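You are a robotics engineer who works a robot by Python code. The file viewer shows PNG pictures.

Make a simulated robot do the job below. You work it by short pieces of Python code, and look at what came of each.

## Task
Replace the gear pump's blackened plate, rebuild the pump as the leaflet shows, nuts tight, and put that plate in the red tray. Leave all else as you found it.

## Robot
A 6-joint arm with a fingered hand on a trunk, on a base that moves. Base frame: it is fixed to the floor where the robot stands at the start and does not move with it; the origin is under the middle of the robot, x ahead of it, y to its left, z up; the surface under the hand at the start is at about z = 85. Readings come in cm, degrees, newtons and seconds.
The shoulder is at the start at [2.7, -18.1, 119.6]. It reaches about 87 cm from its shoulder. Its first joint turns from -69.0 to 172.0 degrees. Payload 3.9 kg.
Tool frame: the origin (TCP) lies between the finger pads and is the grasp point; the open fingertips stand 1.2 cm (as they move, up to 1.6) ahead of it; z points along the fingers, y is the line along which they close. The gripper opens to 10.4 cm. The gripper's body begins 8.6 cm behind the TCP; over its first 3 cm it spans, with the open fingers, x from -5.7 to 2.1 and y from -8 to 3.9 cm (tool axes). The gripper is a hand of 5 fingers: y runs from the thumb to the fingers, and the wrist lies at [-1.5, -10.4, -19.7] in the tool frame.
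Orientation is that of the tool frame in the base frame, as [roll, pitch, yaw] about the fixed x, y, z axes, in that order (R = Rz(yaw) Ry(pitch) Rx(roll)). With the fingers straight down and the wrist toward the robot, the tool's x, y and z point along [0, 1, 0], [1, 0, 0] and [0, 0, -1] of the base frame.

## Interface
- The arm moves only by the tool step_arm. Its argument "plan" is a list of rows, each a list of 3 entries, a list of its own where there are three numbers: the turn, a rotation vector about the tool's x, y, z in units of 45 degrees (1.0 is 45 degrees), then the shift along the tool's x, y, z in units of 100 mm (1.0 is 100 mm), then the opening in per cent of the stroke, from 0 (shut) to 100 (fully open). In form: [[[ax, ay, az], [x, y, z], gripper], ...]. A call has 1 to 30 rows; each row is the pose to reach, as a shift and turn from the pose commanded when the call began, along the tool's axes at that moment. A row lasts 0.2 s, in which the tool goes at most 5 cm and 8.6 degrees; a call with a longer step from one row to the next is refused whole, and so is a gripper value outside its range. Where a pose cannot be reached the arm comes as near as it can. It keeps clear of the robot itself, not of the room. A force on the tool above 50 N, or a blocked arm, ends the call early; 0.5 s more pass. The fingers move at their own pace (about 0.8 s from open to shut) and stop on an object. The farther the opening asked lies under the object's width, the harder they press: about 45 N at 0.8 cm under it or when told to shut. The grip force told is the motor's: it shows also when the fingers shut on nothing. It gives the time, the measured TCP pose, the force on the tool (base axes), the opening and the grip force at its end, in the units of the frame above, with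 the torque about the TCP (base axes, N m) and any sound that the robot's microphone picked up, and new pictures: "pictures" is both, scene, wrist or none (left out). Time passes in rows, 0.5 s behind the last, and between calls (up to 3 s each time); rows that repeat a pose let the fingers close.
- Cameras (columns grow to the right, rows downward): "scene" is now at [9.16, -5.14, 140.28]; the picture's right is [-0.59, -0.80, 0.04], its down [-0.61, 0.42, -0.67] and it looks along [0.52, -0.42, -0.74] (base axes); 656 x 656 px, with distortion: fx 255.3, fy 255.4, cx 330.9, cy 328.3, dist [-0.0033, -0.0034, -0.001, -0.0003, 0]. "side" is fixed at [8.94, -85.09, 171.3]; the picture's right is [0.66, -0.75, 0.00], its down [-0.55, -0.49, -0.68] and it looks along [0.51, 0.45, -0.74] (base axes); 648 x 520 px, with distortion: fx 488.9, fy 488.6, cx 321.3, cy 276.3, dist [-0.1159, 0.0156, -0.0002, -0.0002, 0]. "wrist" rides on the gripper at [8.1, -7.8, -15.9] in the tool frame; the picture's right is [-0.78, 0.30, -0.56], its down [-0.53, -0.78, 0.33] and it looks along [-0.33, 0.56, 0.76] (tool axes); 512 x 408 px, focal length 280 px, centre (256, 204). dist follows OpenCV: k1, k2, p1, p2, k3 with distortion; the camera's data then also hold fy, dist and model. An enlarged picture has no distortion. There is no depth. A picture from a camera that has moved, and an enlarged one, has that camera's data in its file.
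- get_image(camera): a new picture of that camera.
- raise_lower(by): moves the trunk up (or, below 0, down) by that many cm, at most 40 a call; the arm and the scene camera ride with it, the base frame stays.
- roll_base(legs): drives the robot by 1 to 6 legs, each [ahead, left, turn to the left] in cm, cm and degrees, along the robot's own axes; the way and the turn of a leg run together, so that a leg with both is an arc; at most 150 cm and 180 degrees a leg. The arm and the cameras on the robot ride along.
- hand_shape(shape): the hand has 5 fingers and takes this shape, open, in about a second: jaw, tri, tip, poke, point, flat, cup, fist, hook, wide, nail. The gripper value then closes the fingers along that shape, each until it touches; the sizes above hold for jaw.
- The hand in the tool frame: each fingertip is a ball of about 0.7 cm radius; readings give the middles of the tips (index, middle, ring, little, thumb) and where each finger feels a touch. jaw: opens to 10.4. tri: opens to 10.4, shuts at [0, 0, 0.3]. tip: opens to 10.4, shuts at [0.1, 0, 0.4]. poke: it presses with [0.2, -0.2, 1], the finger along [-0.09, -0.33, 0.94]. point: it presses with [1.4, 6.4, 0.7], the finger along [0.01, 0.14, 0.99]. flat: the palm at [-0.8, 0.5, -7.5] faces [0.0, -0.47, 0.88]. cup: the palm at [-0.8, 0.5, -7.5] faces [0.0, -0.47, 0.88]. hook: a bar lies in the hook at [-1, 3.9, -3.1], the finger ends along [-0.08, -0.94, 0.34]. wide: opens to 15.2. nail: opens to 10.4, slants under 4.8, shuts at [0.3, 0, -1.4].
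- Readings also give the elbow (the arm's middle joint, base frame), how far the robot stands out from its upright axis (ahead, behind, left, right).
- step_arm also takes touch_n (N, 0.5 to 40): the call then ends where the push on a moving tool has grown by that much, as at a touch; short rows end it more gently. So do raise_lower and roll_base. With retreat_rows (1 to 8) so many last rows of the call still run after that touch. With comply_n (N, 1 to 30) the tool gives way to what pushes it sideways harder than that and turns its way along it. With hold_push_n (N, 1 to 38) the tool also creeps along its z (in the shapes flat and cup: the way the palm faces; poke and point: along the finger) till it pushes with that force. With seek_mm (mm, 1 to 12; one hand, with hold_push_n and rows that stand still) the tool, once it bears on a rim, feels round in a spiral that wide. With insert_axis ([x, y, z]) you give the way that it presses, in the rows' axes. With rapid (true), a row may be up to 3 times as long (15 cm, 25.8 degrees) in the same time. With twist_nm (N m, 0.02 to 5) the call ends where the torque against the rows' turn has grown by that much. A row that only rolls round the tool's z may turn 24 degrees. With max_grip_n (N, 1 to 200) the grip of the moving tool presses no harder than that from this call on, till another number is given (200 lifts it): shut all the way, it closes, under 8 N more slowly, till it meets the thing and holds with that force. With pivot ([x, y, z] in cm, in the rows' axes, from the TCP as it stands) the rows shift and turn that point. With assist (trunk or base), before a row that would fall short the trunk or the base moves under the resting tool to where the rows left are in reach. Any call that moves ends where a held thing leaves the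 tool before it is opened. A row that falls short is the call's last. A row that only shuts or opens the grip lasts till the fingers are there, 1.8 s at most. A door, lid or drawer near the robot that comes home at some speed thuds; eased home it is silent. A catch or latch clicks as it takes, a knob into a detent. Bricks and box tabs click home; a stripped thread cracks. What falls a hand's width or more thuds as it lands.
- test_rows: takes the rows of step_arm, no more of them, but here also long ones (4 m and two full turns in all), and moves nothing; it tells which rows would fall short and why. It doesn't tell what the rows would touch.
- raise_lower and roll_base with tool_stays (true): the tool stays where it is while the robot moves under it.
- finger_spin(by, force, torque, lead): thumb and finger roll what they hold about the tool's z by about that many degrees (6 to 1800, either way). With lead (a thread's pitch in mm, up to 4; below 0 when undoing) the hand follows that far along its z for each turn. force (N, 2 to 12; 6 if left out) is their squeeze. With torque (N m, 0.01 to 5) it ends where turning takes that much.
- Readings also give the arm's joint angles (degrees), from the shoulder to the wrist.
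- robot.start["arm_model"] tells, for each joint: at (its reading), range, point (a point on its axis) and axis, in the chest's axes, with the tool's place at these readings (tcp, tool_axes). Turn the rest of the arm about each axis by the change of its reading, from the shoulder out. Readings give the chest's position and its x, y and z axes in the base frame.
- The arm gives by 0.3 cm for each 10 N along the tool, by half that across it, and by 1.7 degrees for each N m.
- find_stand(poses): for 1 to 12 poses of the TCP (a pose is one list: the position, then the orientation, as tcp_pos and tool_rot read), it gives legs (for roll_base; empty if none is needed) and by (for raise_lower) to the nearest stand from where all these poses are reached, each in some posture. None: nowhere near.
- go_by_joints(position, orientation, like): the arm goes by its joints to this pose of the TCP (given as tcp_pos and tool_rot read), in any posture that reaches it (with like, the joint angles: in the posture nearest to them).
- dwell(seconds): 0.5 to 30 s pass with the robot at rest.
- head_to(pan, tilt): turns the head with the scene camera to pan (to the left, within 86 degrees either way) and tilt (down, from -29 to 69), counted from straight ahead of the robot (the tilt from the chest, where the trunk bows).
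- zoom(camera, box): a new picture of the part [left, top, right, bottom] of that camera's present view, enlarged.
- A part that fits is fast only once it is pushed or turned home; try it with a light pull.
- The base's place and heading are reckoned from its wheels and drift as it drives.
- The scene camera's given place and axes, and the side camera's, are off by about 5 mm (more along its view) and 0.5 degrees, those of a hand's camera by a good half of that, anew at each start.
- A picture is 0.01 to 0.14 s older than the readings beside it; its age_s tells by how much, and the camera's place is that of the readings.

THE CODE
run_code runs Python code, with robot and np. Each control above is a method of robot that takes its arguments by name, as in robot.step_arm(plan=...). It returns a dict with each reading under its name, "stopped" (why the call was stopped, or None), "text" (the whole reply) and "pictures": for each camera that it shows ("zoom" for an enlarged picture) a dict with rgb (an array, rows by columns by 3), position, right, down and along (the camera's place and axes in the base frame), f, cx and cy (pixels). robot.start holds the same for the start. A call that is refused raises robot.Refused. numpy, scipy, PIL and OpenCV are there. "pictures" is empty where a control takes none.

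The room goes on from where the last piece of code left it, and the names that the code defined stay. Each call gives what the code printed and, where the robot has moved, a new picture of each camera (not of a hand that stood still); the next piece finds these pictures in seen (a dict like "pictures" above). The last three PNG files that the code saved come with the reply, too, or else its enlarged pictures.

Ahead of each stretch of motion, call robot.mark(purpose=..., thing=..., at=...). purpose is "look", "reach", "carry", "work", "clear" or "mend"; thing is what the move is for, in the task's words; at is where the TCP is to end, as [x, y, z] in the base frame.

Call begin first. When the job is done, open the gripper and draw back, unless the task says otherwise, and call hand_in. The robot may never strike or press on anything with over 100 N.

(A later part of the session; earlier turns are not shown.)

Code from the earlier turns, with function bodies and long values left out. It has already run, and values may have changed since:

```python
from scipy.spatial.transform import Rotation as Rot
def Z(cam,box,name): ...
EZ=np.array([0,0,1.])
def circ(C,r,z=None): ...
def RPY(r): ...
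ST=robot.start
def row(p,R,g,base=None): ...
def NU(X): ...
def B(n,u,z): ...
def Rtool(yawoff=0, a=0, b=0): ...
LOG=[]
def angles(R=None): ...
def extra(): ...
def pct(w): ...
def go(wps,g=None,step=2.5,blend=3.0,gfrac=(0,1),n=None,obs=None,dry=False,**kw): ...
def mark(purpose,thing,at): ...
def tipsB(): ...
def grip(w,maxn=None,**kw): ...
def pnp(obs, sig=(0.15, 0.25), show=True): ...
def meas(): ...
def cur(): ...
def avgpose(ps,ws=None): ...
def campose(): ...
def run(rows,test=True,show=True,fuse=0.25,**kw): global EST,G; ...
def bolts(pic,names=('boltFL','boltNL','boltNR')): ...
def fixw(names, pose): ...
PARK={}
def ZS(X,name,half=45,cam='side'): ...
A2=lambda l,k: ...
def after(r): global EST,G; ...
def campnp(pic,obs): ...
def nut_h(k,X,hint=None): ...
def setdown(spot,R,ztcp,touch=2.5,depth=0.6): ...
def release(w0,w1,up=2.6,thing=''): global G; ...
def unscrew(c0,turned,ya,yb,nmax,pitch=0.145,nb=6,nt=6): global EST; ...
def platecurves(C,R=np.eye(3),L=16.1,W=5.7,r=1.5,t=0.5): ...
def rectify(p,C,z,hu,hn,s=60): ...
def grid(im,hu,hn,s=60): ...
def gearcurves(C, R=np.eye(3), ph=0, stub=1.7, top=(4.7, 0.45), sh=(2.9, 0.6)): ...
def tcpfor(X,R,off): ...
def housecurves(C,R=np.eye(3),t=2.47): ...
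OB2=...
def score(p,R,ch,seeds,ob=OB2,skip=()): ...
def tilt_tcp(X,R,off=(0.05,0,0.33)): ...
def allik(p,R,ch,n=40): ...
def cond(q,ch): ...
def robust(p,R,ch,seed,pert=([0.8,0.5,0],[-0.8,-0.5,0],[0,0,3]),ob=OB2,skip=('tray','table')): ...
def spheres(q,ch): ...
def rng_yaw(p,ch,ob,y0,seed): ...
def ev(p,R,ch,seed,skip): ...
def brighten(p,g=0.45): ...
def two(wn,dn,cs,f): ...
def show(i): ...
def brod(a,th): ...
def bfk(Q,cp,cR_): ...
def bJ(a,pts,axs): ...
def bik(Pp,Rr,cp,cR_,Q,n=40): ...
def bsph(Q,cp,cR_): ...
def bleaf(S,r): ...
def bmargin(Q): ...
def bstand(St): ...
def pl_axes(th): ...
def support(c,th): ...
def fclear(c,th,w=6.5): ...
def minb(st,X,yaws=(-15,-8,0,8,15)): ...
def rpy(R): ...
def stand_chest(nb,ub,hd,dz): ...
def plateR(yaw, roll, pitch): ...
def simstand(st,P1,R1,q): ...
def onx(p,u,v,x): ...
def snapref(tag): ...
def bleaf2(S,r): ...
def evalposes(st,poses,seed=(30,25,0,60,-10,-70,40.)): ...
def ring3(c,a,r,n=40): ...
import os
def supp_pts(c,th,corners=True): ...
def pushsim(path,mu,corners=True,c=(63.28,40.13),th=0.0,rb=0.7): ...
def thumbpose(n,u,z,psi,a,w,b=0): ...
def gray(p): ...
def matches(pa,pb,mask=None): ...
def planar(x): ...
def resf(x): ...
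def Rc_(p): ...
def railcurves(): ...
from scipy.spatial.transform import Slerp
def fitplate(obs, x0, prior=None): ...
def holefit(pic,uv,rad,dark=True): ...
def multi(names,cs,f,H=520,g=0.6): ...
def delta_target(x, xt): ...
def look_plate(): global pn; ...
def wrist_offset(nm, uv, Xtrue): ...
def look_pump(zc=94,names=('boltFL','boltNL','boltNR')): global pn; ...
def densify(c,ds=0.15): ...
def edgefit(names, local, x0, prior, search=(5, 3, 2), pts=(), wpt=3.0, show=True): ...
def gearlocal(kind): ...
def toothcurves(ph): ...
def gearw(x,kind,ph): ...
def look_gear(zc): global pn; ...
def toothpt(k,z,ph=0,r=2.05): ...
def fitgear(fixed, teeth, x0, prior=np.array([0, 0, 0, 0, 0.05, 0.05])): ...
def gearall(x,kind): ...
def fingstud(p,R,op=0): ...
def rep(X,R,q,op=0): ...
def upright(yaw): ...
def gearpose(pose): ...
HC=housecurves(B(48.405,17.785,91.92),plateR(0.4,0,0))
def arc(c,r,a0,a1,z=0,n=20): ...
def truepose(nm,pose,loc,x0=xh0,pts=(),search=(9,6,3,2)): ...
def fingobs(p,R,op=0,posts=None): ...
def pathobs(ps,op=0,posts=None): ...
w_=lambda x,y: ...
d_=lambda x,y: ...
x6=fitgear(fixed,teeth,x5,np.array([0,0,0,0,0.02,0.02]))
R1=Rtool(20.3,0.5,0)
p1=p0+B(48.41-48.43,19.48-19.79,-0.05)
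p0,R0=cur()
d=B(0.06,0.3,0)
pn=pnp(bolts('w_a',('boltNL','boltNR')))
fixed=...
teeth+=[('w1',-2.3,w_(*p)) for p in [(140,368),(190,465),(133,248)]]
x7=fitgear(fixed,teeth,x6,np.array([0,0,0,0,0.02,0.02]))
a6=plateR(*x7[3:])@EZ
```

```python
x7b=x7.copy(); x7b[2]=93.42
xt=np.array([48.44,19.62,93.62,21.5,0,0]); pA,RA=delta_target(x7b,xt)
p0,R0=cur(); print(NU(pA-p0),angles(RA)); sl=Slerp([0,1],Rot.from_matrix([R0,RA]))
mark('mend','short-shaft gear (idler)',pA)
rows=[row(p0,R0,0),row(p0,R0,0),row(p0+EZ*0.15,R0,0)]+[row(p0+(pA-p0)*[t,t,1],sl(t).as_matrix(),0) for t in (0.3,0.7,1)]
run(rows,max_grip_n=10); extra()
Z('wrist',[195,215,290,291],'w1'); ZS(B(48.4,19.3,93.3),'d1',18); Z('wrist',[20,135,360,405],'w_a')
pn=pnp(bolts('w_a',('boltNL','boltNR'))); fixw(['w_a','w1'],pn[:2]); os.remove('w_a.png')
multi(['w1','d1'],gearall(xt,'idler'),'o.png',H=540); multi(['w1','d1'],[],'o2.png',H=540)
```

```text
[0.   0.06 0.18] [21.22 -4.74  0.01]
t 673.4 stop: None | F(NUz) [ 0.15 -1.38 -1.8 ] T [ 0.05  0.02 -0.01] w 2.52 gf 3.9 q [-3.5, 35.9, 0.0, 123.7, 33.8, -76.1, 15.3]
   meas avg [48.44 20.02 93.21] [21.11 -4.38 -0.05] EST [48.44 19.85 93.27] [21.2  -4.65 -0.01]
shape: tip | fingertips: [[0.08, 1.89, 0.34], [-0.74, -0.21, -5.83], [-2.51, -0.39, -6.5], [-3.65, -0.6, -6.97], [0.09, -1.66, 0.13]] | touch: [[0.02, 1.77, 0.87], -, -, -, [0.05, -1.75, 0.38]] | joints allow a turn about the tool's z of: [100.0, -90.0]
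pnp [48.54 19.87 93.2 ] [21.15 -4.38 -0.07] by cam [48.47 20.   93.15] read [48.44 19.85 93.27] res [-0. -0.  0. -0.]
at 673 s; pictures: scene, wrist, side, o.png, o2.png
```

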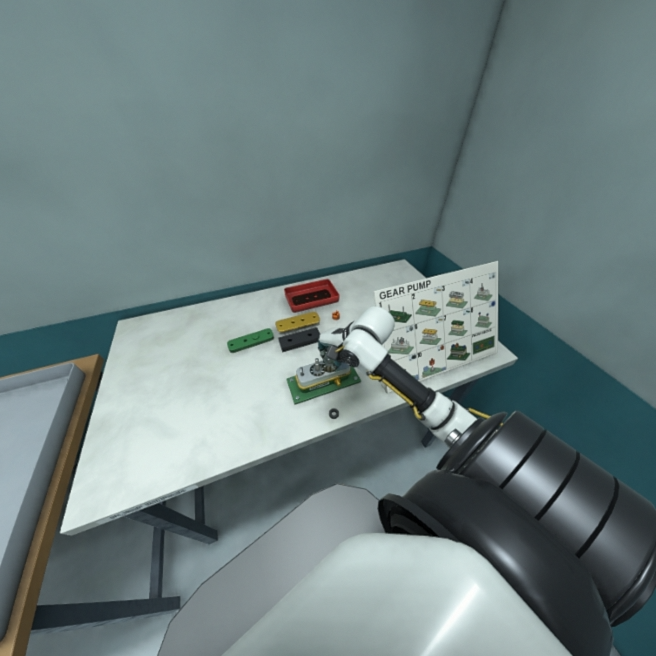

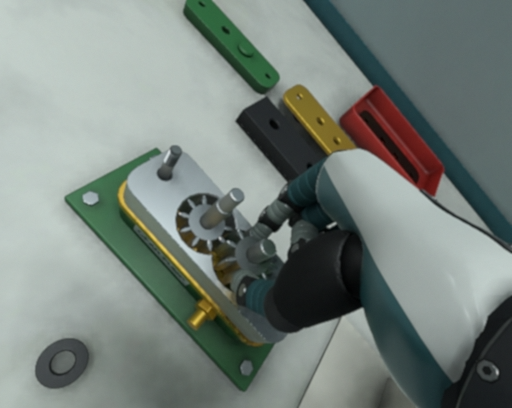

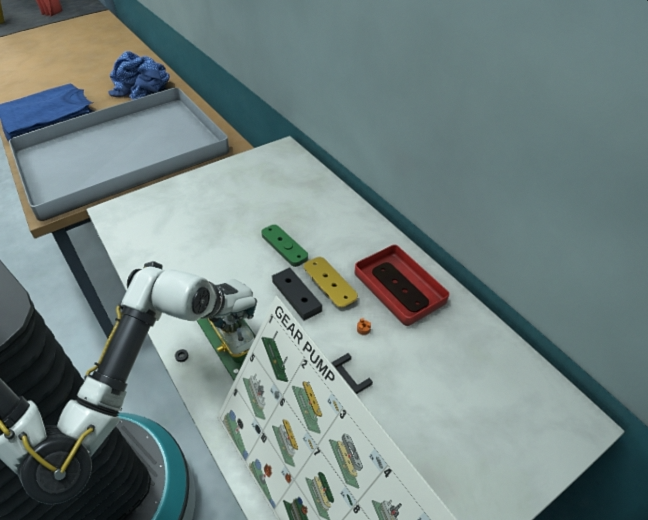

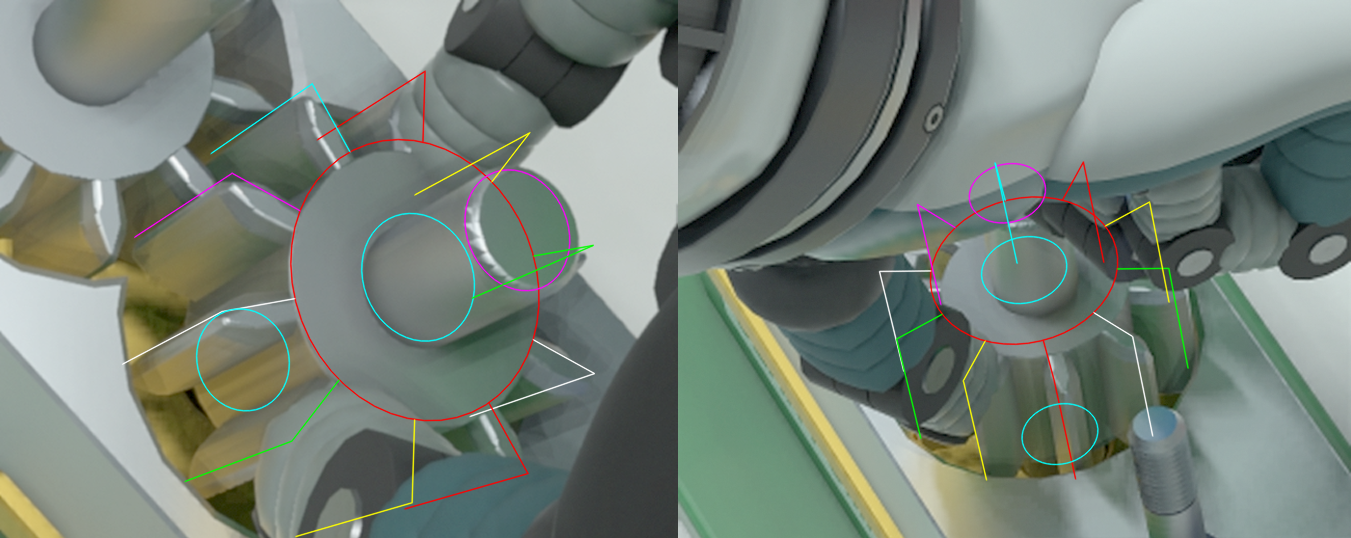

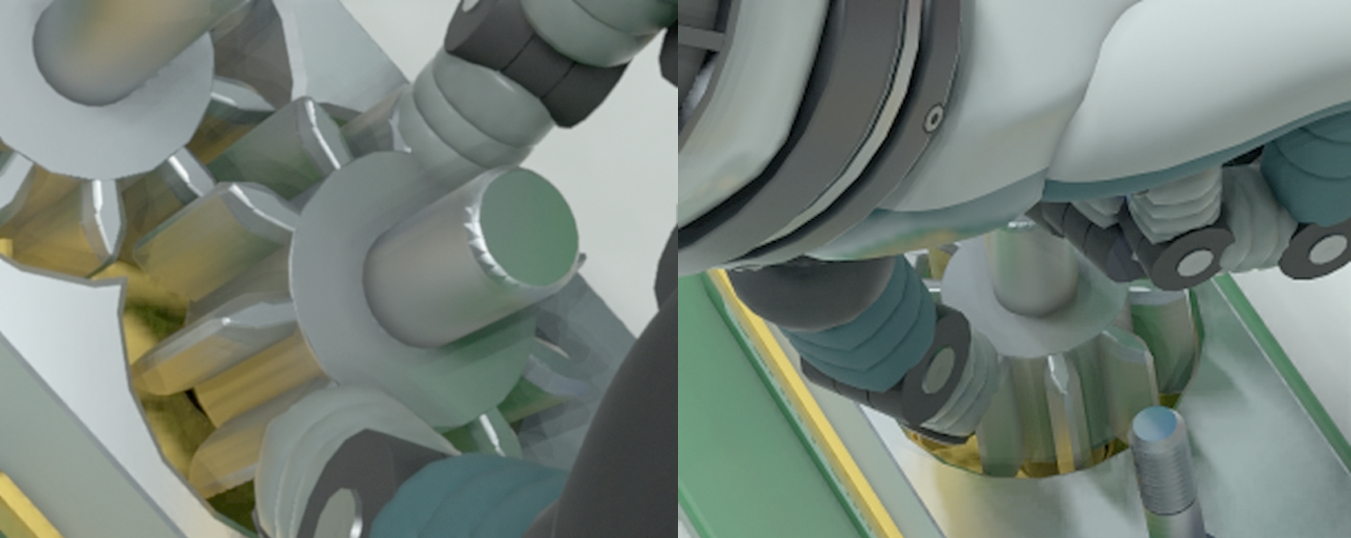

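```python
fixed=[('w1',(0,0,1.88),w_(527,226)),('w1',(0,0,0),w_(413,288)),('d1',(0,0,0),d_(1026,290)),('d1',(0,0,1.88),d_(1018,203))]
teeth=[('w1',-0.3,w_(*p)) for p in [(222,185),(300,98),(585,258),(588,392)]]+[('d1',-0.3,d_(*p)) for p in [(1062,392),(1148,350)]]
teeth+=[('w1',-2.3,w_(*p)) for p in [(135,378),(190,478),(132,250)]]
x8=fitgear(fixed,teeth,xt,np.array([0,0,0,0,0.02,0.02]))
a6=plateR(*x8[3:])@EZ; print('axis',NU(a6),'stub end',NU(B(*x8[:3])-3.9*a6),'gear bottom',NU(B(*x8[:3])-2.35*a6),'shaft top',NU(B(*x8[:3])+1.88*a6))
```

```text
gear [48.51 19.72 93.46 21.31 -0.65  1.01] rms 5.3 [ -1.7   2.5   5.9  -4.    6.2 -10.9  -4.   -8.3  -0.4   4.1   0.1   3.6  -5.1   1.1  -6.1  -5.3   2.3   7.7  -4.8   7.   -3.3  -4.3   2.7   8.
   7.5  -2.5]
axis [ 0.   -0.02  1.  ] stub end [48.49 19.8  89.56] gear bottom [48.5  19.76 91.11] shaft top [48.52 19.68 95.34]
at 673 s; pictures: none, as the robot has not moved
```

```python
p0,R0=cur(); R1=Rtool(21.2,-5.2,0); p1=p0+B(-0.06,-0.15,0); mark('carry','short-shaft gear (idler)',p1-EZ*0.4)
run([row((p0+p1)/2,R1,0),row(p1,R1,0),row(p1-EZ*0.1,R1,0),row(p1-EZ*0.25,R1,0),row(p1-EZ*0.4,R1,0)],touch_n=4,max_grip_n=8); extra()
Z('wrist',[195,215,290,291],'w1'); ZS(B(48.4,19.3,93.3),'d1',18); Z('wrist',[20,135,360,405],'w_a')
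pn=pnp(bolts('w_a',('boltNL','boltNR'))); fixw(['w_a','w1'],pn[:2]); os.remove('w_a.png')
multi(['w1','d1'],gearall(np.array([48.44,19.6,93.1,21.3,0,0]),'idler'),'o.png',H=540)
```

```text
t 674.7 stop: None | F(NUz) [-0.11 -1.21 -0.3 ] T [-0.01 -0.01  0.01] w 2.32 gf 3.9 q [-3.8, 35.7, 0.0, 123.2, 34.3, -75.3, 15.3]
   meas avg [48.28 19.77 92.96] [21.07 -5.1   0.01] EST [48.35 19.72 92.9 ] [21.17 -5.17  0.  ]
shape: tip | fingertips: [[0.02, 1.68, 0.38], [-0.85, -0.3, -5.53], [-2.58, -0.47, -6.24], [-3.61, -0.68, -6.66], [-0.01, -1.72, 0.22]] | touch: [[0.02, 1.84, 0.89], -, -, -, [-0.05, -1.62, 0.26]] | joints allow a turn about the tool's z of: [100.0, -90.0]
pnp [48.44 19.74 92.81] [21.1  -5.02 -0.05] by cam [48.34 19.69 93.03] read [48.35 19.72 92.9 ] res [ 0.    0.01 -0.   -0.01]
at 675 s; pictures: scene, wrist, side, o.png
```

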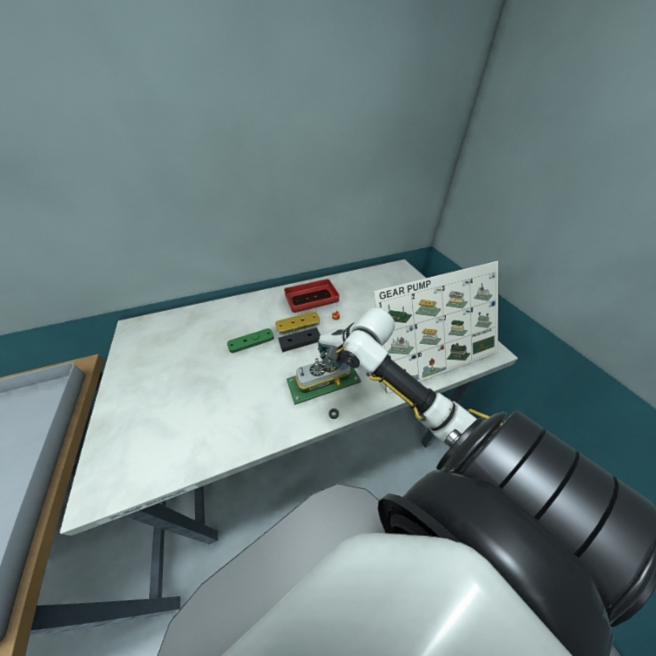

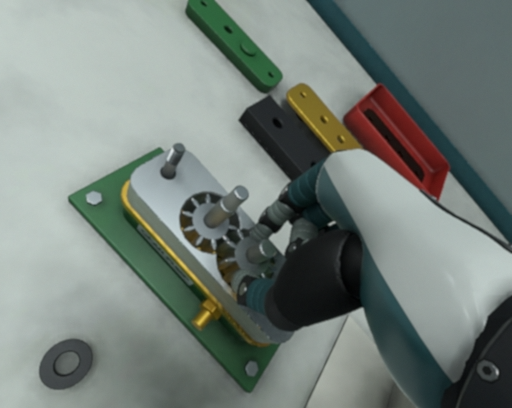

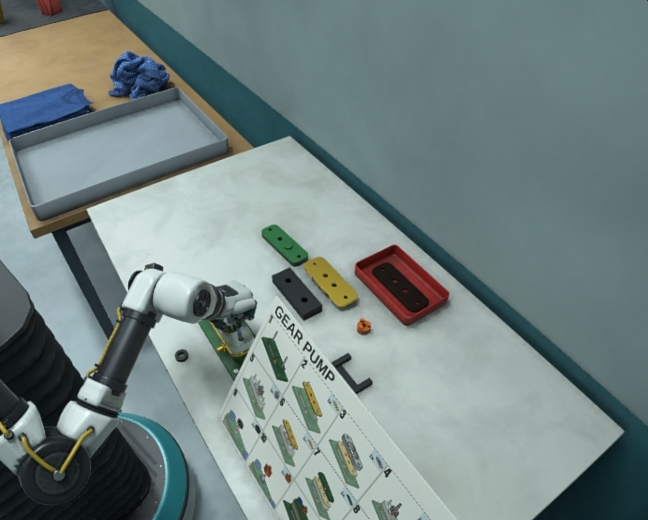

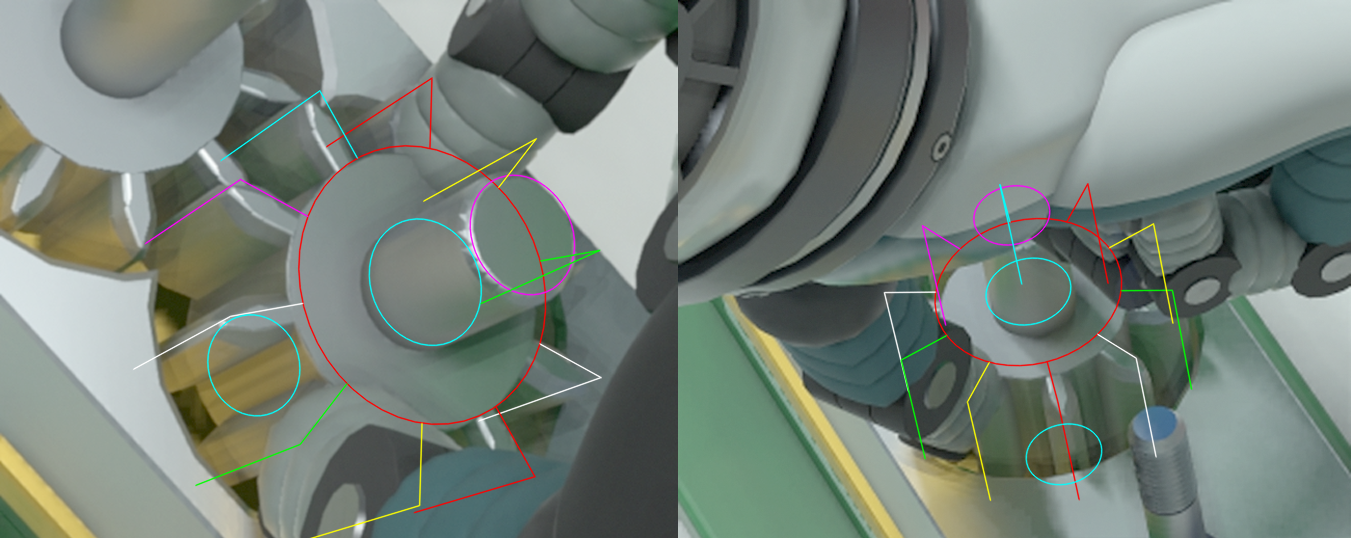

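```python
p0,R0=cur(); mark('clear','short-shaft gear (idler)',p0)
run([row(p0,R0,pct(w)) for w in (2.4,2.8,3.2,3.7,4.4)],test=False); extra()
Z('wrist',[165,190,300,298],'w1'); ZS(B(48.4,18.5,93),'d1',28); fixw(['w1'],pn[:2])
multi(['w1','d1'],gearw(np.array([48.44,19.6,91.87,21.3,0,0]),'idler',0),'o.png',H=540)
```

```text
t 676.8 stop: None | F(NUz) [-0.22 -0.05 -0.3 ] T [-0.01 -0.01  0.  ] w 4.34 gf 0.0 q [-3.8, 35.9, 0.0, 123.1, 34.5, -75.3, 15.4]
   meas avg [48.42 19.82 92.88] [21.11 -5.09  0.03] EST [48.35 19.72 92.9 ] [21.17 -5.17  0.  ]
mean force: [-0.14, 0.06, 0.08] | shape: tip | fingertips: [[0.04, 2.94, 0.37], [-0.85, -0.38, -4.78], [-2.47, -0.71, -5.44], [-3.66, -0.82, -6.21], [0.02, -2.99, 0.23]] | joints allow a turn about the tool's z of: [100.0, -90.0]
at 677 s; pictures: scene, wrist, side, o.png
```

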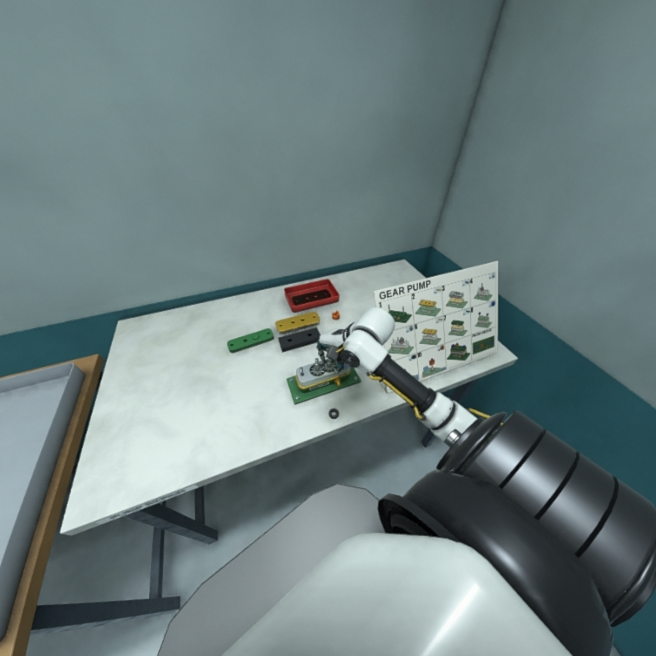

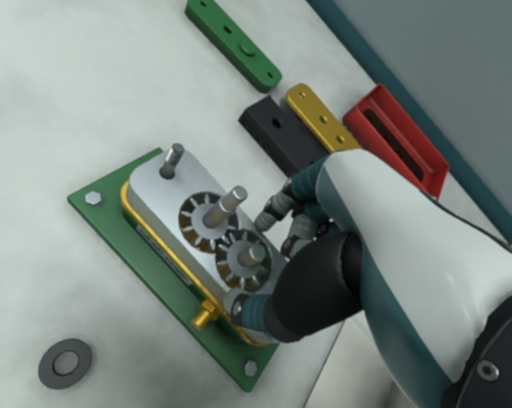

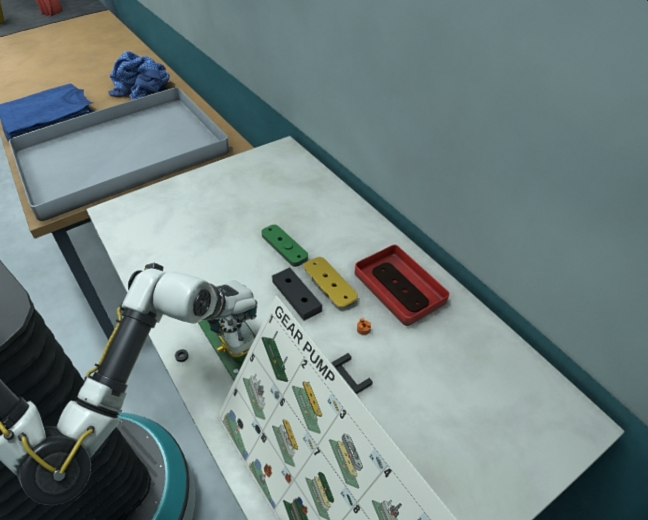

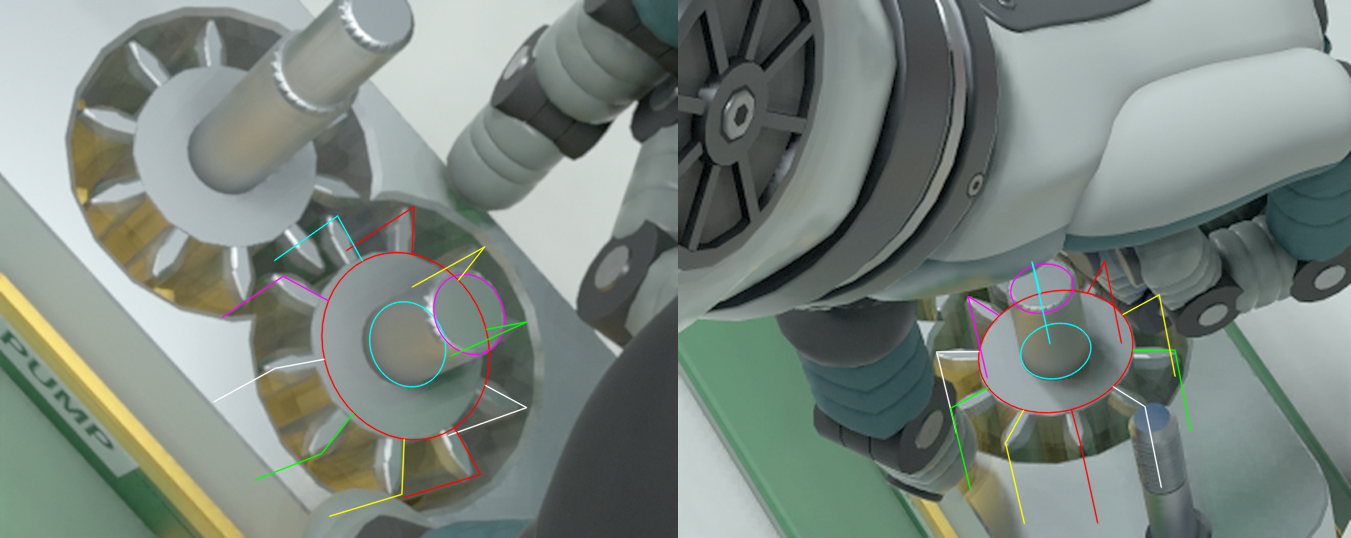

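```python
print(PARK)
ZS(B(74.6,17.4,87),'d1',50); ZS(B(74.6,17.4,87),'s1',30,'scene')
PL=platecurves(np.zeros(3))
xp=edgefit(['d1','s1'],PL,np.array([74.6,17.4,87.3,0,0,0.]),np.array([1,1,5,.3,1,1]),search=(10,6,3,2))
multi(['d1','s1'],platecurves(B(*xp[:3]),plateR(*xp[3:])),'o.png',H=700)
```

```text
{'coup': (array([ 62.6 , -49.69,  86.65]), array([[ 0.42,  0.91,  0.  ],
       [ 0.91, -0.42,  0.  ],
       [ 0.  ,  0.  , -1.  ]])), 'ring': array([ 31.88, -25.77,  85.91]), 'nutL': (array([ 68.68, -31.7 ,  86.36]), array([[ 0.25,  0.97,  0.  ],
       [ 0.97, -0.25, -0.  ],
       [-0.  ,  0.  , -1.  ]])), 'nutR': (array([ 66.26, -40.34,  86.52]), array([[ 0.25,  0.97, -0.  ],
       [ 0.97, -0.25,  0.  ],
       [ 0.  , -0.  , -1.  ]])), 'cover': (array([ 70.11, -18.56,  86.65]), array([[ 0.17,  0.98,  0.  ],
       [ 0.98, -0.17, -0.01],
       [-0.01,  0.  , -1.  ]])), 'plateU': (array([ 67.89, -35.99,  87.42]), array([[ 0.25,  0.97,  0.  ],
       [ 0.97, -0.25,  0.  ],
       [ 0.  ,  0.  , -1.  ]])), 'plateU_c': array([ 67.58, -35.9 ,  87.3 ]), 'drive': (array([ 61.22, -28.86,  92.08]), array([[ 0.26,  0.97,  0.  ],
       [ 0.97, -0.26,  0.  ],
       [ 0.01,  0.  , -1.  ]])), 'housing': (array([ 61.72, -15.66,  86.9 ]), array([[ 0.18,  0.98,  0.  ],
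       [ 0.98, -0.18,  0.  ],
       [ 0.  ,  0.  , -1.  ]])), 'idler': (array([ 59.32, -35.8 ,  89.57]), array([[-0.05,  1.  , -0.  ],
       [ 1.  ,  0.05, -0.01],
       [-0.01, -0.  , -1.  ]]))}
edgefit [74.63 17.31 87.27 -0.15  1.27  0.33] inliers 551 of 911
at 677 s; pictures: o.png
```

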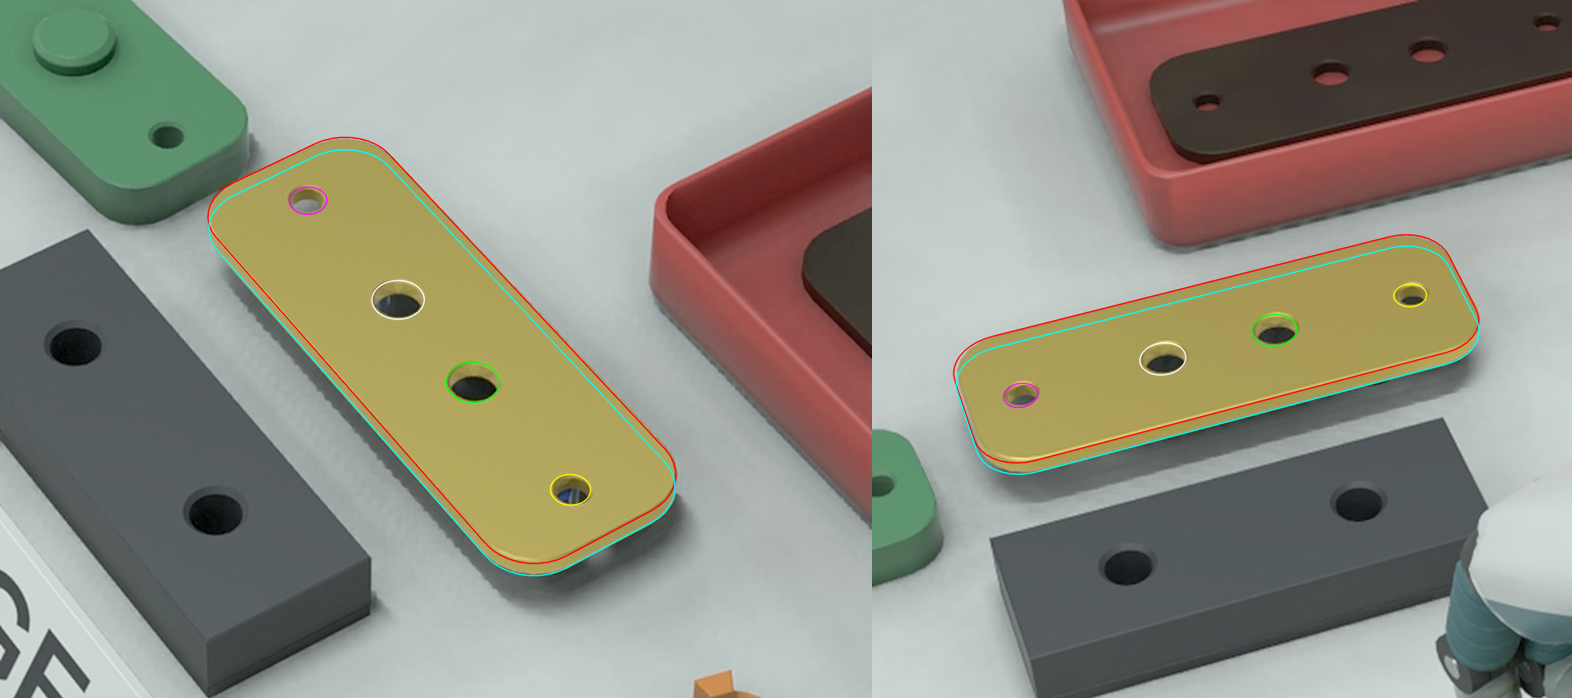

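```python
for l in LOG:
    if l.get('shape')=='tri' and 4.0<l['grip_width']<6.0 and l['grip_force']>6 and 'touch' in l['text']:
        t=[x for x in l['text'].split('\n') if x.startswith(('touch'))]
        print(l['t'],l['grip_width'],l['grip_force'],NU(l['tcp_pos']),np.round(angles(RPY(l['tool_rot']))),'Fz',l['ft_force'][2],l['fingertips'][0],l['fingertips'][1],l['fingertips'][4],t[-1][6:])
```

```text
331.1 4.26 21.7 [48.3  17.94 93.89] [ 1. -0.  0.] Fz -0.8 [0.9, 2.84, 0.4] [-0.88, 2.77, 0.34] [0.0, -2.72, 0.19]  [[0.93, 2.56, 0.43], [-0.92, 2.6, 0.35], -, -, [0.02, -2.41, 0.16]]
353.8 5.39 9.3 [48.4  17.91 92.33] [ 0. -0. -0.] Fz 0.0 [0.89, 3.49, 0.38] [-0.91, 3.53, 0.44] [0.02, -3.4, 0.27]  [[0.92, 2.87, 0.45], [-0.78, 2.86, 0.48], -, -, [-0.03, -2.93, 0.3]]
360.0 4.17 15.2 [48.32 17.74 91.83] [0. 0. 0.] Fz -0.5 [0.88, 2.77, 0.39] [-0.89, 2.82, 0.44] [0.12, -2.89, 0.3]  [[0.75, 2.8, 0.16], [-0.87, 2.64, 0.47], -, -, [0.0, -2.69, 0.14]]
360.8 4.09 15.1 [48.33 17.81 92.07] [ 0.  0. -0.] Fz -6.7 [0.89, 2.83, 0.32] [-0.89, 2.82, 0.44] [0.05, -2.76, 0.32]  [[0.84, 2.89, -0.04], [-0.68, 2.79, 0.66], -, -, [0.02, -2.77, 0.06]]
365.4 4.82 19.2 [48.54 17.83 92.31] [ 0. -0.  0.] Fz 0.6 [0.89, 3.08, 0.42] [-0.86, 3.13, 0.41] [0.0, -3.44, 0.25]  [[0.87, 2.78, 0.39], [-0.77, 2.83, 0.35], -, -, [0.03, -2.95, 0.24]]
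366.6 4.37 19.3 [48.54 17.76 93.1 ] [ 0. -0.  0.] Fz -4.7 [0.98, 2.92, 0.33] [-0.89, 2.85, 0.41] [-0.01, -3.24, 0.3]  [[0.85, 2.78, 0.32], [-0.95, 2.62, 0.41], -, -, [0.05, -2.98, 0.32]]
369.5 4.28 17.9 [48.62 17.71 98.56] [ 0. -0.  0.] Fz -4.7 [0.98, 2.92, 0.33] [-0.89, 2.85, 0.41] [-0.01, -3.24, 0.3]  [[0.94, 2.76, 0.44], [-0.88, 2.67, 0.39], -, -, [-0.03, -3.12, 0.31]]
375.5 4.24 17.5 [74.76 17.41 88.05] [ 0. -0.  0.] Fz -4.5 [0.79, 2.85, 0.41] [-0.8, 2.89, 0.39] [-0.01, -3.24, 0.3]  [[0.84, 2.79, 0.38], [-0.84, 2.83, 0.44], -, -, [-0.02, -3.03, 0.3]]
377.4 4.27 18.1 [74.77 17.42 87.48] [ 0. -0.  0.] Fz -2.8 [0.79, 2.85, 0.41] [-0.8, 2.89, 0.39] [-0.01, -3.24, 0.3]  [[0.82, 2.73, 0.41], [-0.78, 2.83, 0.36], -, -, [-0.01, -2.95, 0.3]]
428.3 4.51 25.8 [48.43 17.66 91.24] [0. 0. 0.] Fz 1.6 [0.92, 2.91, 0.35] [-0.87, 3.05, 0.41] [-0.02, -3.03, 0.36]  [[0.82, 2.52, 0.45], [-0.89, 2.6, 0.26], -, -, [0.03, -2.7, 0.24]]
441.6 4.04 17.9 [48.48 17.69 91.13] [ 1. -0.  0.] Fz 2.7 [0.83, 2.64, 0.38] [-0.88, 2.77, 0.29] [0.08, -2.92, 0.28]  [[0.77, 2.58, 0.39], [-0.72, 2.56, 0.83], -, -, [0.0, -2.75, 0.19]]
497.5 4.93 19.1 [48.47 17.78 89.3 ] [ 1. -0.  1.] Fz 0.4 [0.9, 3.23, 0.37] [-0.87, 3.3, 0.43] [0.06, -3.37, 0.29]  [[0.92, 2.89, 0.39], [-0.92, 2.93, 0.44], -, -, [0.03, -2.92, 0.28]]
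499.0 4.35 19.2 [48.43 17.88 90.72] [ 0. -0.  0.] Fz -4.0 [0.86, 2.97, 0.36] [-0.95, 3.03, 0.3] [-0.03, -3.09, 0.26]  [[0.9, 2.95, 0.39], [-0.95, 2.88, 0.23], -, -, [0.03, -2.85, 0.28]]
500.6 4.29 18.9 [48.4  17.86 89.62] [ 1. -0.  1.] Fz 6.9 [0.91, 2.89, 0.42] [-0.9, 2.83, 0.35] [-0.03, -3.09, 0.26]  [[0.93, 2.79, 0.36], [-0.88, 2.85, 0.25], -, -, [0.03, -2.98, 0.29]]
501.6 4.3 16.4 [48.58 17.92 89.44] [ 0. -0.  1.] Fz 11.2 [0.91, 2.89, 0.42] [-0.94, 2.95, 0.39] [-0.05, -3.3, 0.31]  [[0.94, 2.81, 0.49], [-0.85, 2.77, 0.38], -, -, [-0.02, -3.01, 0.34]]
509.1 4.11 19.0 [48.38 17.84 88.89] [0. 0. 1.] Fz -1.5 [0.82, 2.88, 0.35] [-0.91, 2.79, 0.23] [-0.03, -2.76, 0.37]  [[0.94, 3.11, -0.45], [-0.92, 2.59, 0.31], -, -, [0.05, -2.69, 0.08]]
550.7 4.97 19.0 [65.34 39.59 86.48] [-24.  10.  -0.] Fz -0.1 [0.91, 3.36, 0.47] [-0.83, 3.41, 0.38] [0.0, -3.26, 0.27]  [[0.99, 3.09, 0.07], [-0.75, 3.1, 0.27], -, -, [0.01, -2.72, 0.13]]
552.5 4.91 18.8 [65.46 39.51 87.93] [-26.  11.  -0.] Fz -5.0 [0.93, 3.32, 0.4] [-0.83, 3.41, 0.38] [0.0, -3.26, 0.27]  [[0.88, 3.02, 0.03], [-0.81, 2.94, 0.39], -, -, [0.01, -2.81, 0.28]]
558.4 4.86 18.4 [48.2  17.99 96.03] [ 1. 12.  0.] Fz -4.3 [0.93, 3.32, 0.4] [-0.83, 3.41, 0.38] [0.12, -3.26, 0.27]  [[0.92, 2.99, -0.11], [-0.82, 2.99, 0.41], -, -, [0.11, -2.77, 0.32]]
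560.0 4.85 19.3 [48.28 17.93 94.99] [ 2. 14. -0.] Fz -3.8 [0.93, 3.32, 0.4] [-0.92, 3.42, 0.41] [-0.02, -3.3, 0.29]  [[0.83, 3.0, -0.07], [-0.9, 3.03, 0.4], -, -, [0.0, -2.86, 0.27]]
561.7 4.85 18.6 [48.25 17.9  93.68] [ 1. 14. -0.] Fz -4.0 [0.93, 3.32, 0.4] [-0.92, 3.42, 0.41] [-0.02, -3.3, 0.29]  [[0.8, 3.01, -0.18], [-0.9, 3.04, 0.42], -, -, [0.03, -2.84, 0.35]]
564.5 4.6 19.0 [48.22 17.89 89.11] [ 1. 14.  0.] Fz -2.7 [0.92, 3.12, 0.36] [-0.85, 3.07, 0.29] [0.12, -3.13, 0.28]  [[0.86, 2.72, 0.23], [-0.93, 2.8, 0.24], -, -, [0.0, -2.56, 0.22]]
573.7 4.58 18.3 [63.57 -0.6  86.61] [5. 0. 0.] Fz -0.3 [0.94, 3.16, 0.41] [-0.87, 3.14, 0.39] [0.04, -3.23, 0.33]  [[0.94, 2.59, 0.44], [-0.77, 2.58, 0.38], -, -, [0.01, -2.67, 0.35]]
575.1 4.55 17.8 [63.6  -0.69 88.84] [5. 0. 0.] Fz -3.1 [0.94, 3.16, 0.41] [-0.87, 3.14, 0.39] [0.04, -3.23, 0.33]  [[0.84, 2.64, 0.44], [-0.81, 2.59, 0.41], -, -, [-0.02, -2.71, 0.26]]
579.0 4.53 18.0 [48.58 17.78 97.07] [ 1. -0.  0.] Fz -3.2 [0.94, 3.16, 0.41] [-0.87, 3.14, 0.39] [0.04, -3.23, 0.33]  [[0.99, 2.64, 0.42], [-0.78, 2.49, 0.39], -, -, [0.0, -2.66, 0.29]]
581.5 4.53 18.1 [48.54 17.86 95.07] [-0.  1.  1.] Fz -2.8 [0.92, 2.99, 0.37] [-0.87, 3.14, 0.39] [0.04, -3.23, 0.33]  [[0.9, 2.64, 0.39], [-0.79, 2.61, 0.36], -, -, [-0.06, -2.72, 0.27]]
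583.9 4.53 18.1 [48.48 17.74 91.04] [-0.  1.  1.] Fz -0.8 [0.92, 2.99, 0.37] [-0.87, 3.14, 0.39] [0.04, -3.23, 0.33]  [[0.88, 2.67, 0.36], [-0.81, 2.59, 0.45], -, -, [0.03, -2.75, 0.3]]
at 677 s; pictures: none, as the robot has not moved
```

```python
p0,R0=cur(); RU=Rtool(-0.1); gU=B(74.63,17.31,86.95)
wps=[(p0+EZ*4.8,R0),(B(55,19,99.5),Rtool(15,-2)),(B(70,17.5,96.5),Rtool(2)),(gU+EZ*5.2,RU)]
ps=go(wps,dry=True,obs=OB2,blend=2.5,n=20); pathobs(ps,0.9)
mark('reach','upper plate',gU)
go(wps,obs=OB2,blend=2.5,n=20,g=pct(6.0),gfrac=(0.4,1))
after(robot.hand_shape(shape='tri')); G=100; EST=(gU+EZ*5.2,RU)
Z('wrist',[90,110,370,333],'w1'); m=avgpose([meas(),campose()]); fixw(['w1'],m)
xw=edgefit(['w1'],PL,xp,np.array([1,1,100,.3,50,50]),search=(10,6,3,2))
multi(['w1'],platecurves(B(*xw[:3]),plateR(*xw[3:])),'o.png',H=700); print(NU(m[0]),NU(B(*xw[:3])-m[0]))
ZS(B(48.4,17.8,92),'d2',36)
```

```text
check: margin 17.8 max dq 7.4 {'leaf': (5.9, 'palm'), 'stud': (3.7, 'palm'), 'gear': (2.8, 'palm'), 'table': (10.9, 'palm'), 'tray': (8.0, 'palm'), 'col': (6.0, 'upper')} q end [ 51.  10.   0.  45.   1. -59.   9.]
every row is in reach
{'studL': (np.float64(6.44), 0), 'studR': (np.float64(1.85), 0), 'shaft': (np.float64(2.46), 0)}
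check: margin 17.8 max dq 7.4 {'leaf': (5.9, 'palm'), 'stud': (3.7, 'palm'), 'gear': (2.8, 'palm'), 'table': (10.9, 'palm'), 'tray': (8.0, 'palm'), 'col': (6.0, 'upper')} q end [ 51.  10.   0.  45.   1. -59.   9.]
t 682.0 stop: None | F(NUz) [-0.44 -0.5   0.5 ] T [0.   0.   0.02] w 6.17 gf 0.0 q [49.7, 9.9, 0.0, 47.7, 0.6, -60.5, 9.5]
   meas avg [74.52 17.3  92.12] [-0.19  0.09 -0.03] EST [74.6  17.31 92.14] [-0.12  0.02 -0.01]
t 682.9 stop: None | F(NUz) [-0.68  0.18  1.  ] T [-0.02  0.01  0.01] w 9.8 gf 0.0 q [49.8, 10.0, 0.0, 47.3, 0.7, -60.3, 9.4]
   EST [74.68 17.3  92.15] [-0.15  0.06 -0.07]
shape: tri | fingertips: [[0.85, 5.77, 0.32], [-0.79, 5.63, 0.47], [-2.47, -0.71, -5.44], [-3.66, -0.82, -6.21], [0.04, -5.88, 0.15]]
edgefit [74.56 17.52 87.36  0.03  1.27  0.33] inliers 198 of 321
[74.68 17.3  92.15] [-0.12  0.22 -4.79]
at 683 s; pictures: scene, wrist, side, o.png, d2.png
```

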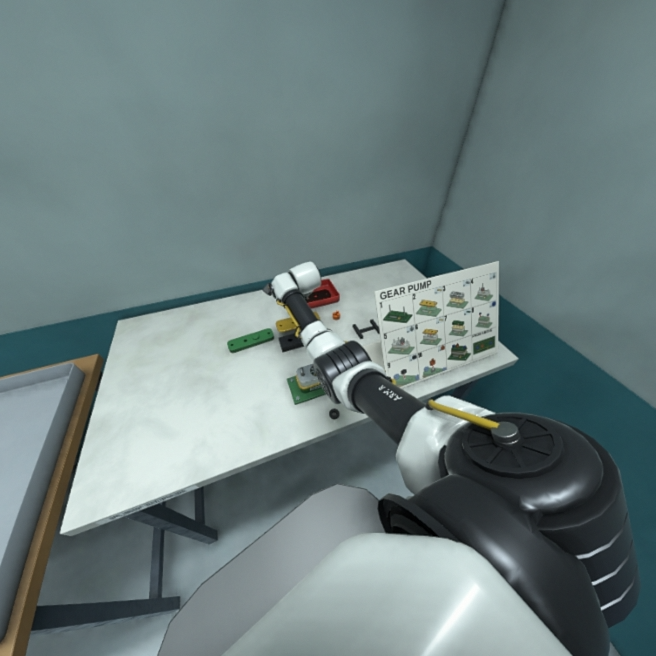

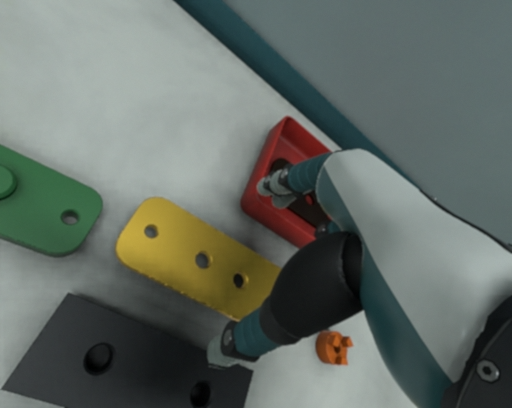

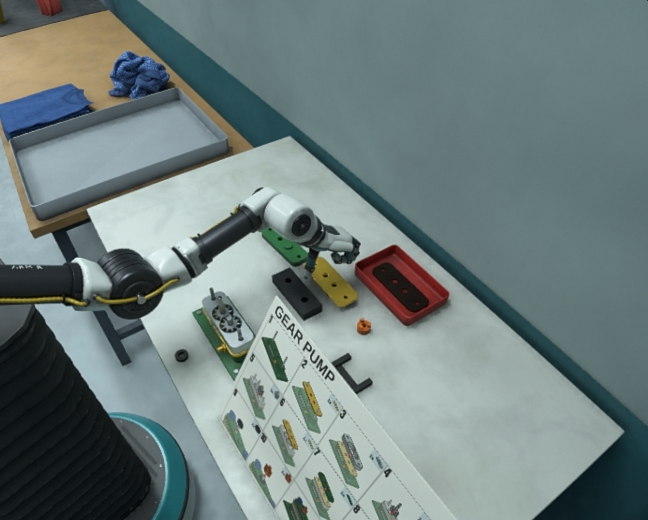

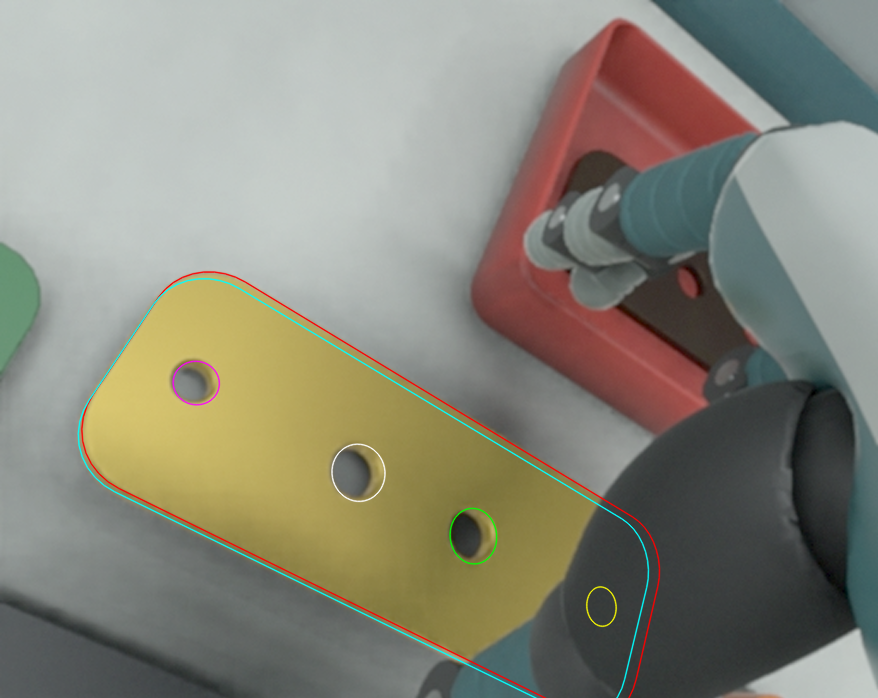

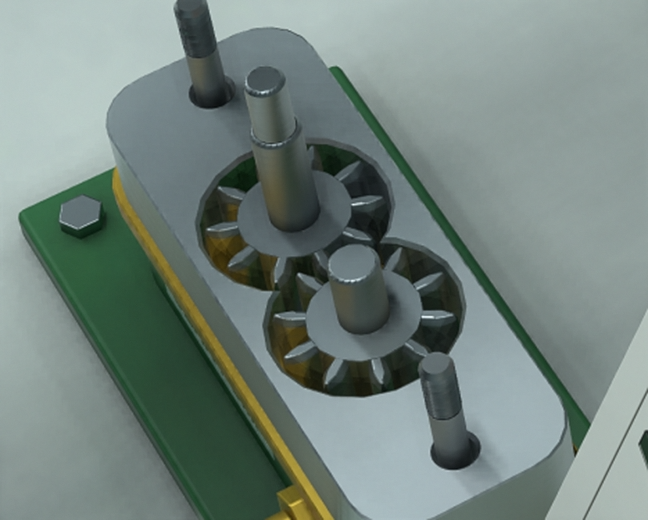

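```python
p0,R0=cur(); gU=p0+B(-0.05,0.2,0); gU[2]=86.93; RU=Rtool(0.0)
mark('reach','upper plate',gU)
go([(gU*[1,1,0]+[0,0,89.5],RU),(gU,RU)],g=pct(6.9),gfrac=(0,0.45),n=11,touch_n=3,obs=OB2,blend=1.0); extra()
if not ST['stopped']: grip(0,19); extra()
Z('wrist',[90,110,370,333],'w1'); ZS(B(74.6,17.4,87),'d1',40)
```

```text
check: margin 31.9 max dq 1.7 {'leaf': (14.2, 'wrist'), 'stud': (9.6, 'fore'), 'gear': (-0.3, 'palm'), 'table': (5.7, 'palm'), 'tray': (3.0, 'palm'), 'col': (10.2, 'upper')} q end [ 52.  10.   0.  34.   0. -49.   9.]
t 685.9 stop: None | F(NUz) [ 0.8  -0.11  0.1 ] T [ 0.01 -0.   -0.01] w 6.94 gf 0.0 q [51.0, 9.6, 0.0, 35.3, 0.2, -49.4, 9.5]
   meas avg [74.69 17.65 86.87] [-0.2   0.08 -0.03] EST [74.61 17.54 86.92] [-0.05  0.02 -0.01]
shape: tri | fingertips: [[0.92, 4.17, 0.39], [-0.9, 4.15, 0.44], [-2.47, -0.71, -5.44], [-3.66, -0.82, -6.21], [-0.03, -4.2, 0.28]] | joints allow a turn about the tool's z of: [30.0, -20.0]
t 688.2 stop: None | F(NUz) [-0.16  0.56 -0.6 ] T [-0.07 -0.02  0.01] w 2.61 gf 19.4 q [51.0, 9.5, 0.0, 35.2, -0.1, -49.5, 9.7]
   meas avg [74.71 17.58 86.86] [-0.22  0.2  -0.12] EST [74.61 17.54 86.92] [-0.05  0.02 -0.01]
mean force: [-0.09, 0.07, 0.01] | shape: tri | fingertips: [[0.83, 1.72, 0.2], [-0.97, 0.98, -0.06], [-2.52, -0.58, -6.51], [-3.54, -0.62, -6.99], [-0.07, -2.15, 0.17]] | touch: [[1.05, 2.95, -3.38], [-0.94, 3.42, -3.24], [-2.82, 2.2, -2.89], -, [-0.07, -1.9, -0.33]] | joints allow a turn about the tool's z of: [30.0, -20.0]
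at 688 s; pictures: scene, wrist, side, w1.png, d1.png
```

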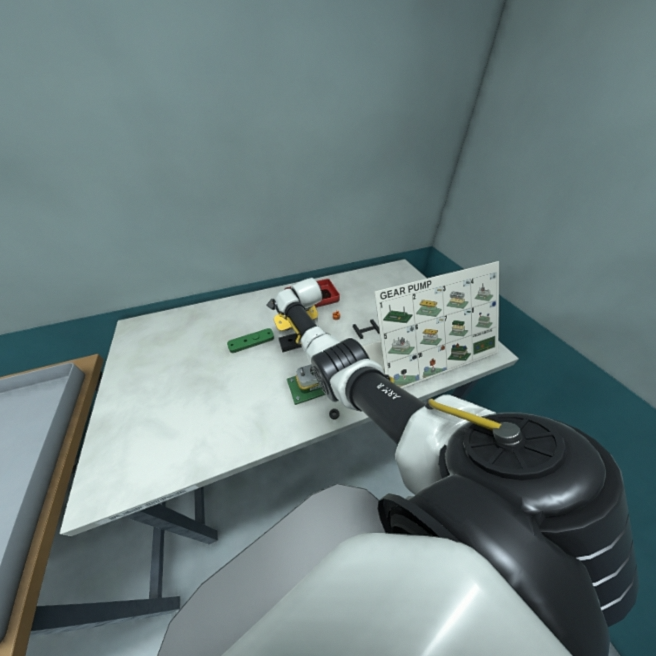

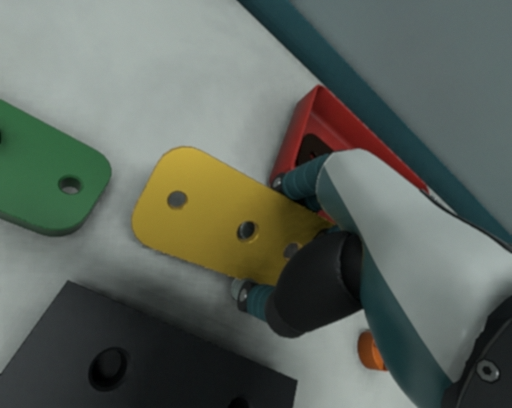

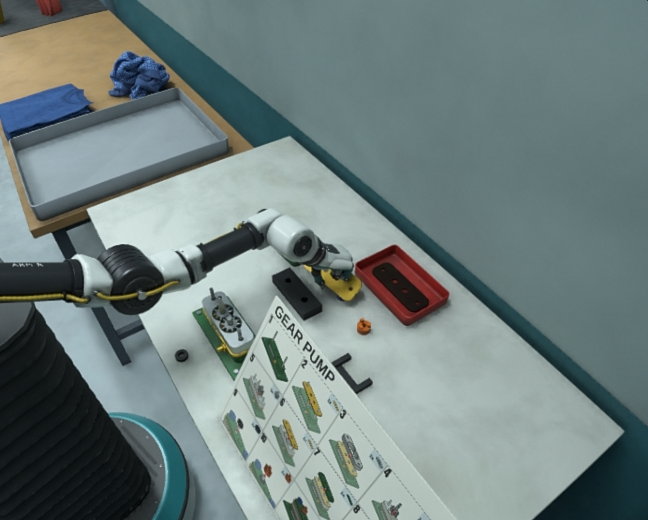

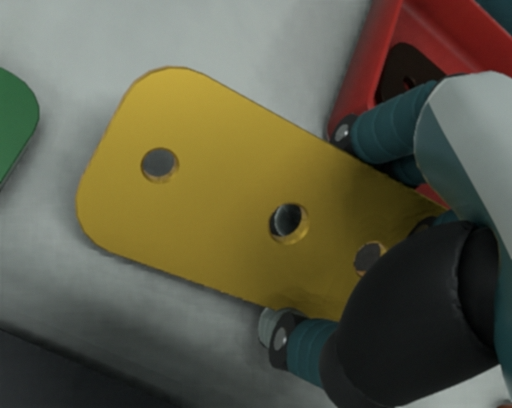

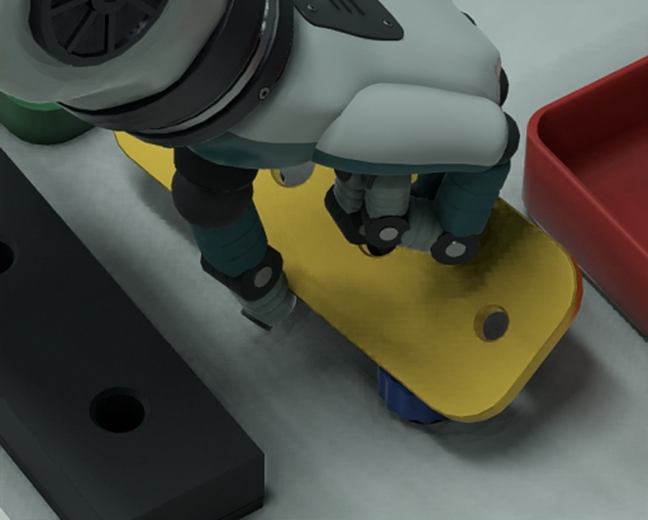

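```python
p0,R0=cur(); mark('mend','upper plate',p0)
ws=[2.6,2.95,3.3,3.65,4.0,4.35,4.7,5.05,5.4,5.75,6.2]
run([row(p0,R0,pct(w)) for w in ws],test=False); extra()
Z('wrist',[90,110,370,333],'w1'); ZS(B(74.6,17.4,87),'d1',40); m=avgpose([meas(),campose()]); fixw(['w1'],m)
```

```text
t 691.0 stop: None | F(NUz) [-0.17 -0.26  0.  ] T [0.01 0.02 0.  ] w 6.35 gf 0.1 q [51.1, 9.6, 0.0, 35.1, 0.2, -49.4, 9.5]
   meas avg [74.76 17.54 86.92] [-0.14  0.01 -0.05] EST [74.61 17.54 86.92] [-0.05  0.02 -0.01]
mean force: [0.05, -0.14, -1.87] | shape: tri | fingertips: [[0.93, 3.87, 0.47], [-0.97, 3.71, 0.4], [-2.44, -0.68, -5.57], [-3.72, -0.77, -6.29], [0.03, -3.87, 0.25]] | joints allow a turn about the tool's z of: [30.0, -20.0]
at 691 s; pictures: scene, wrist, side, w1.png, d1.png
```

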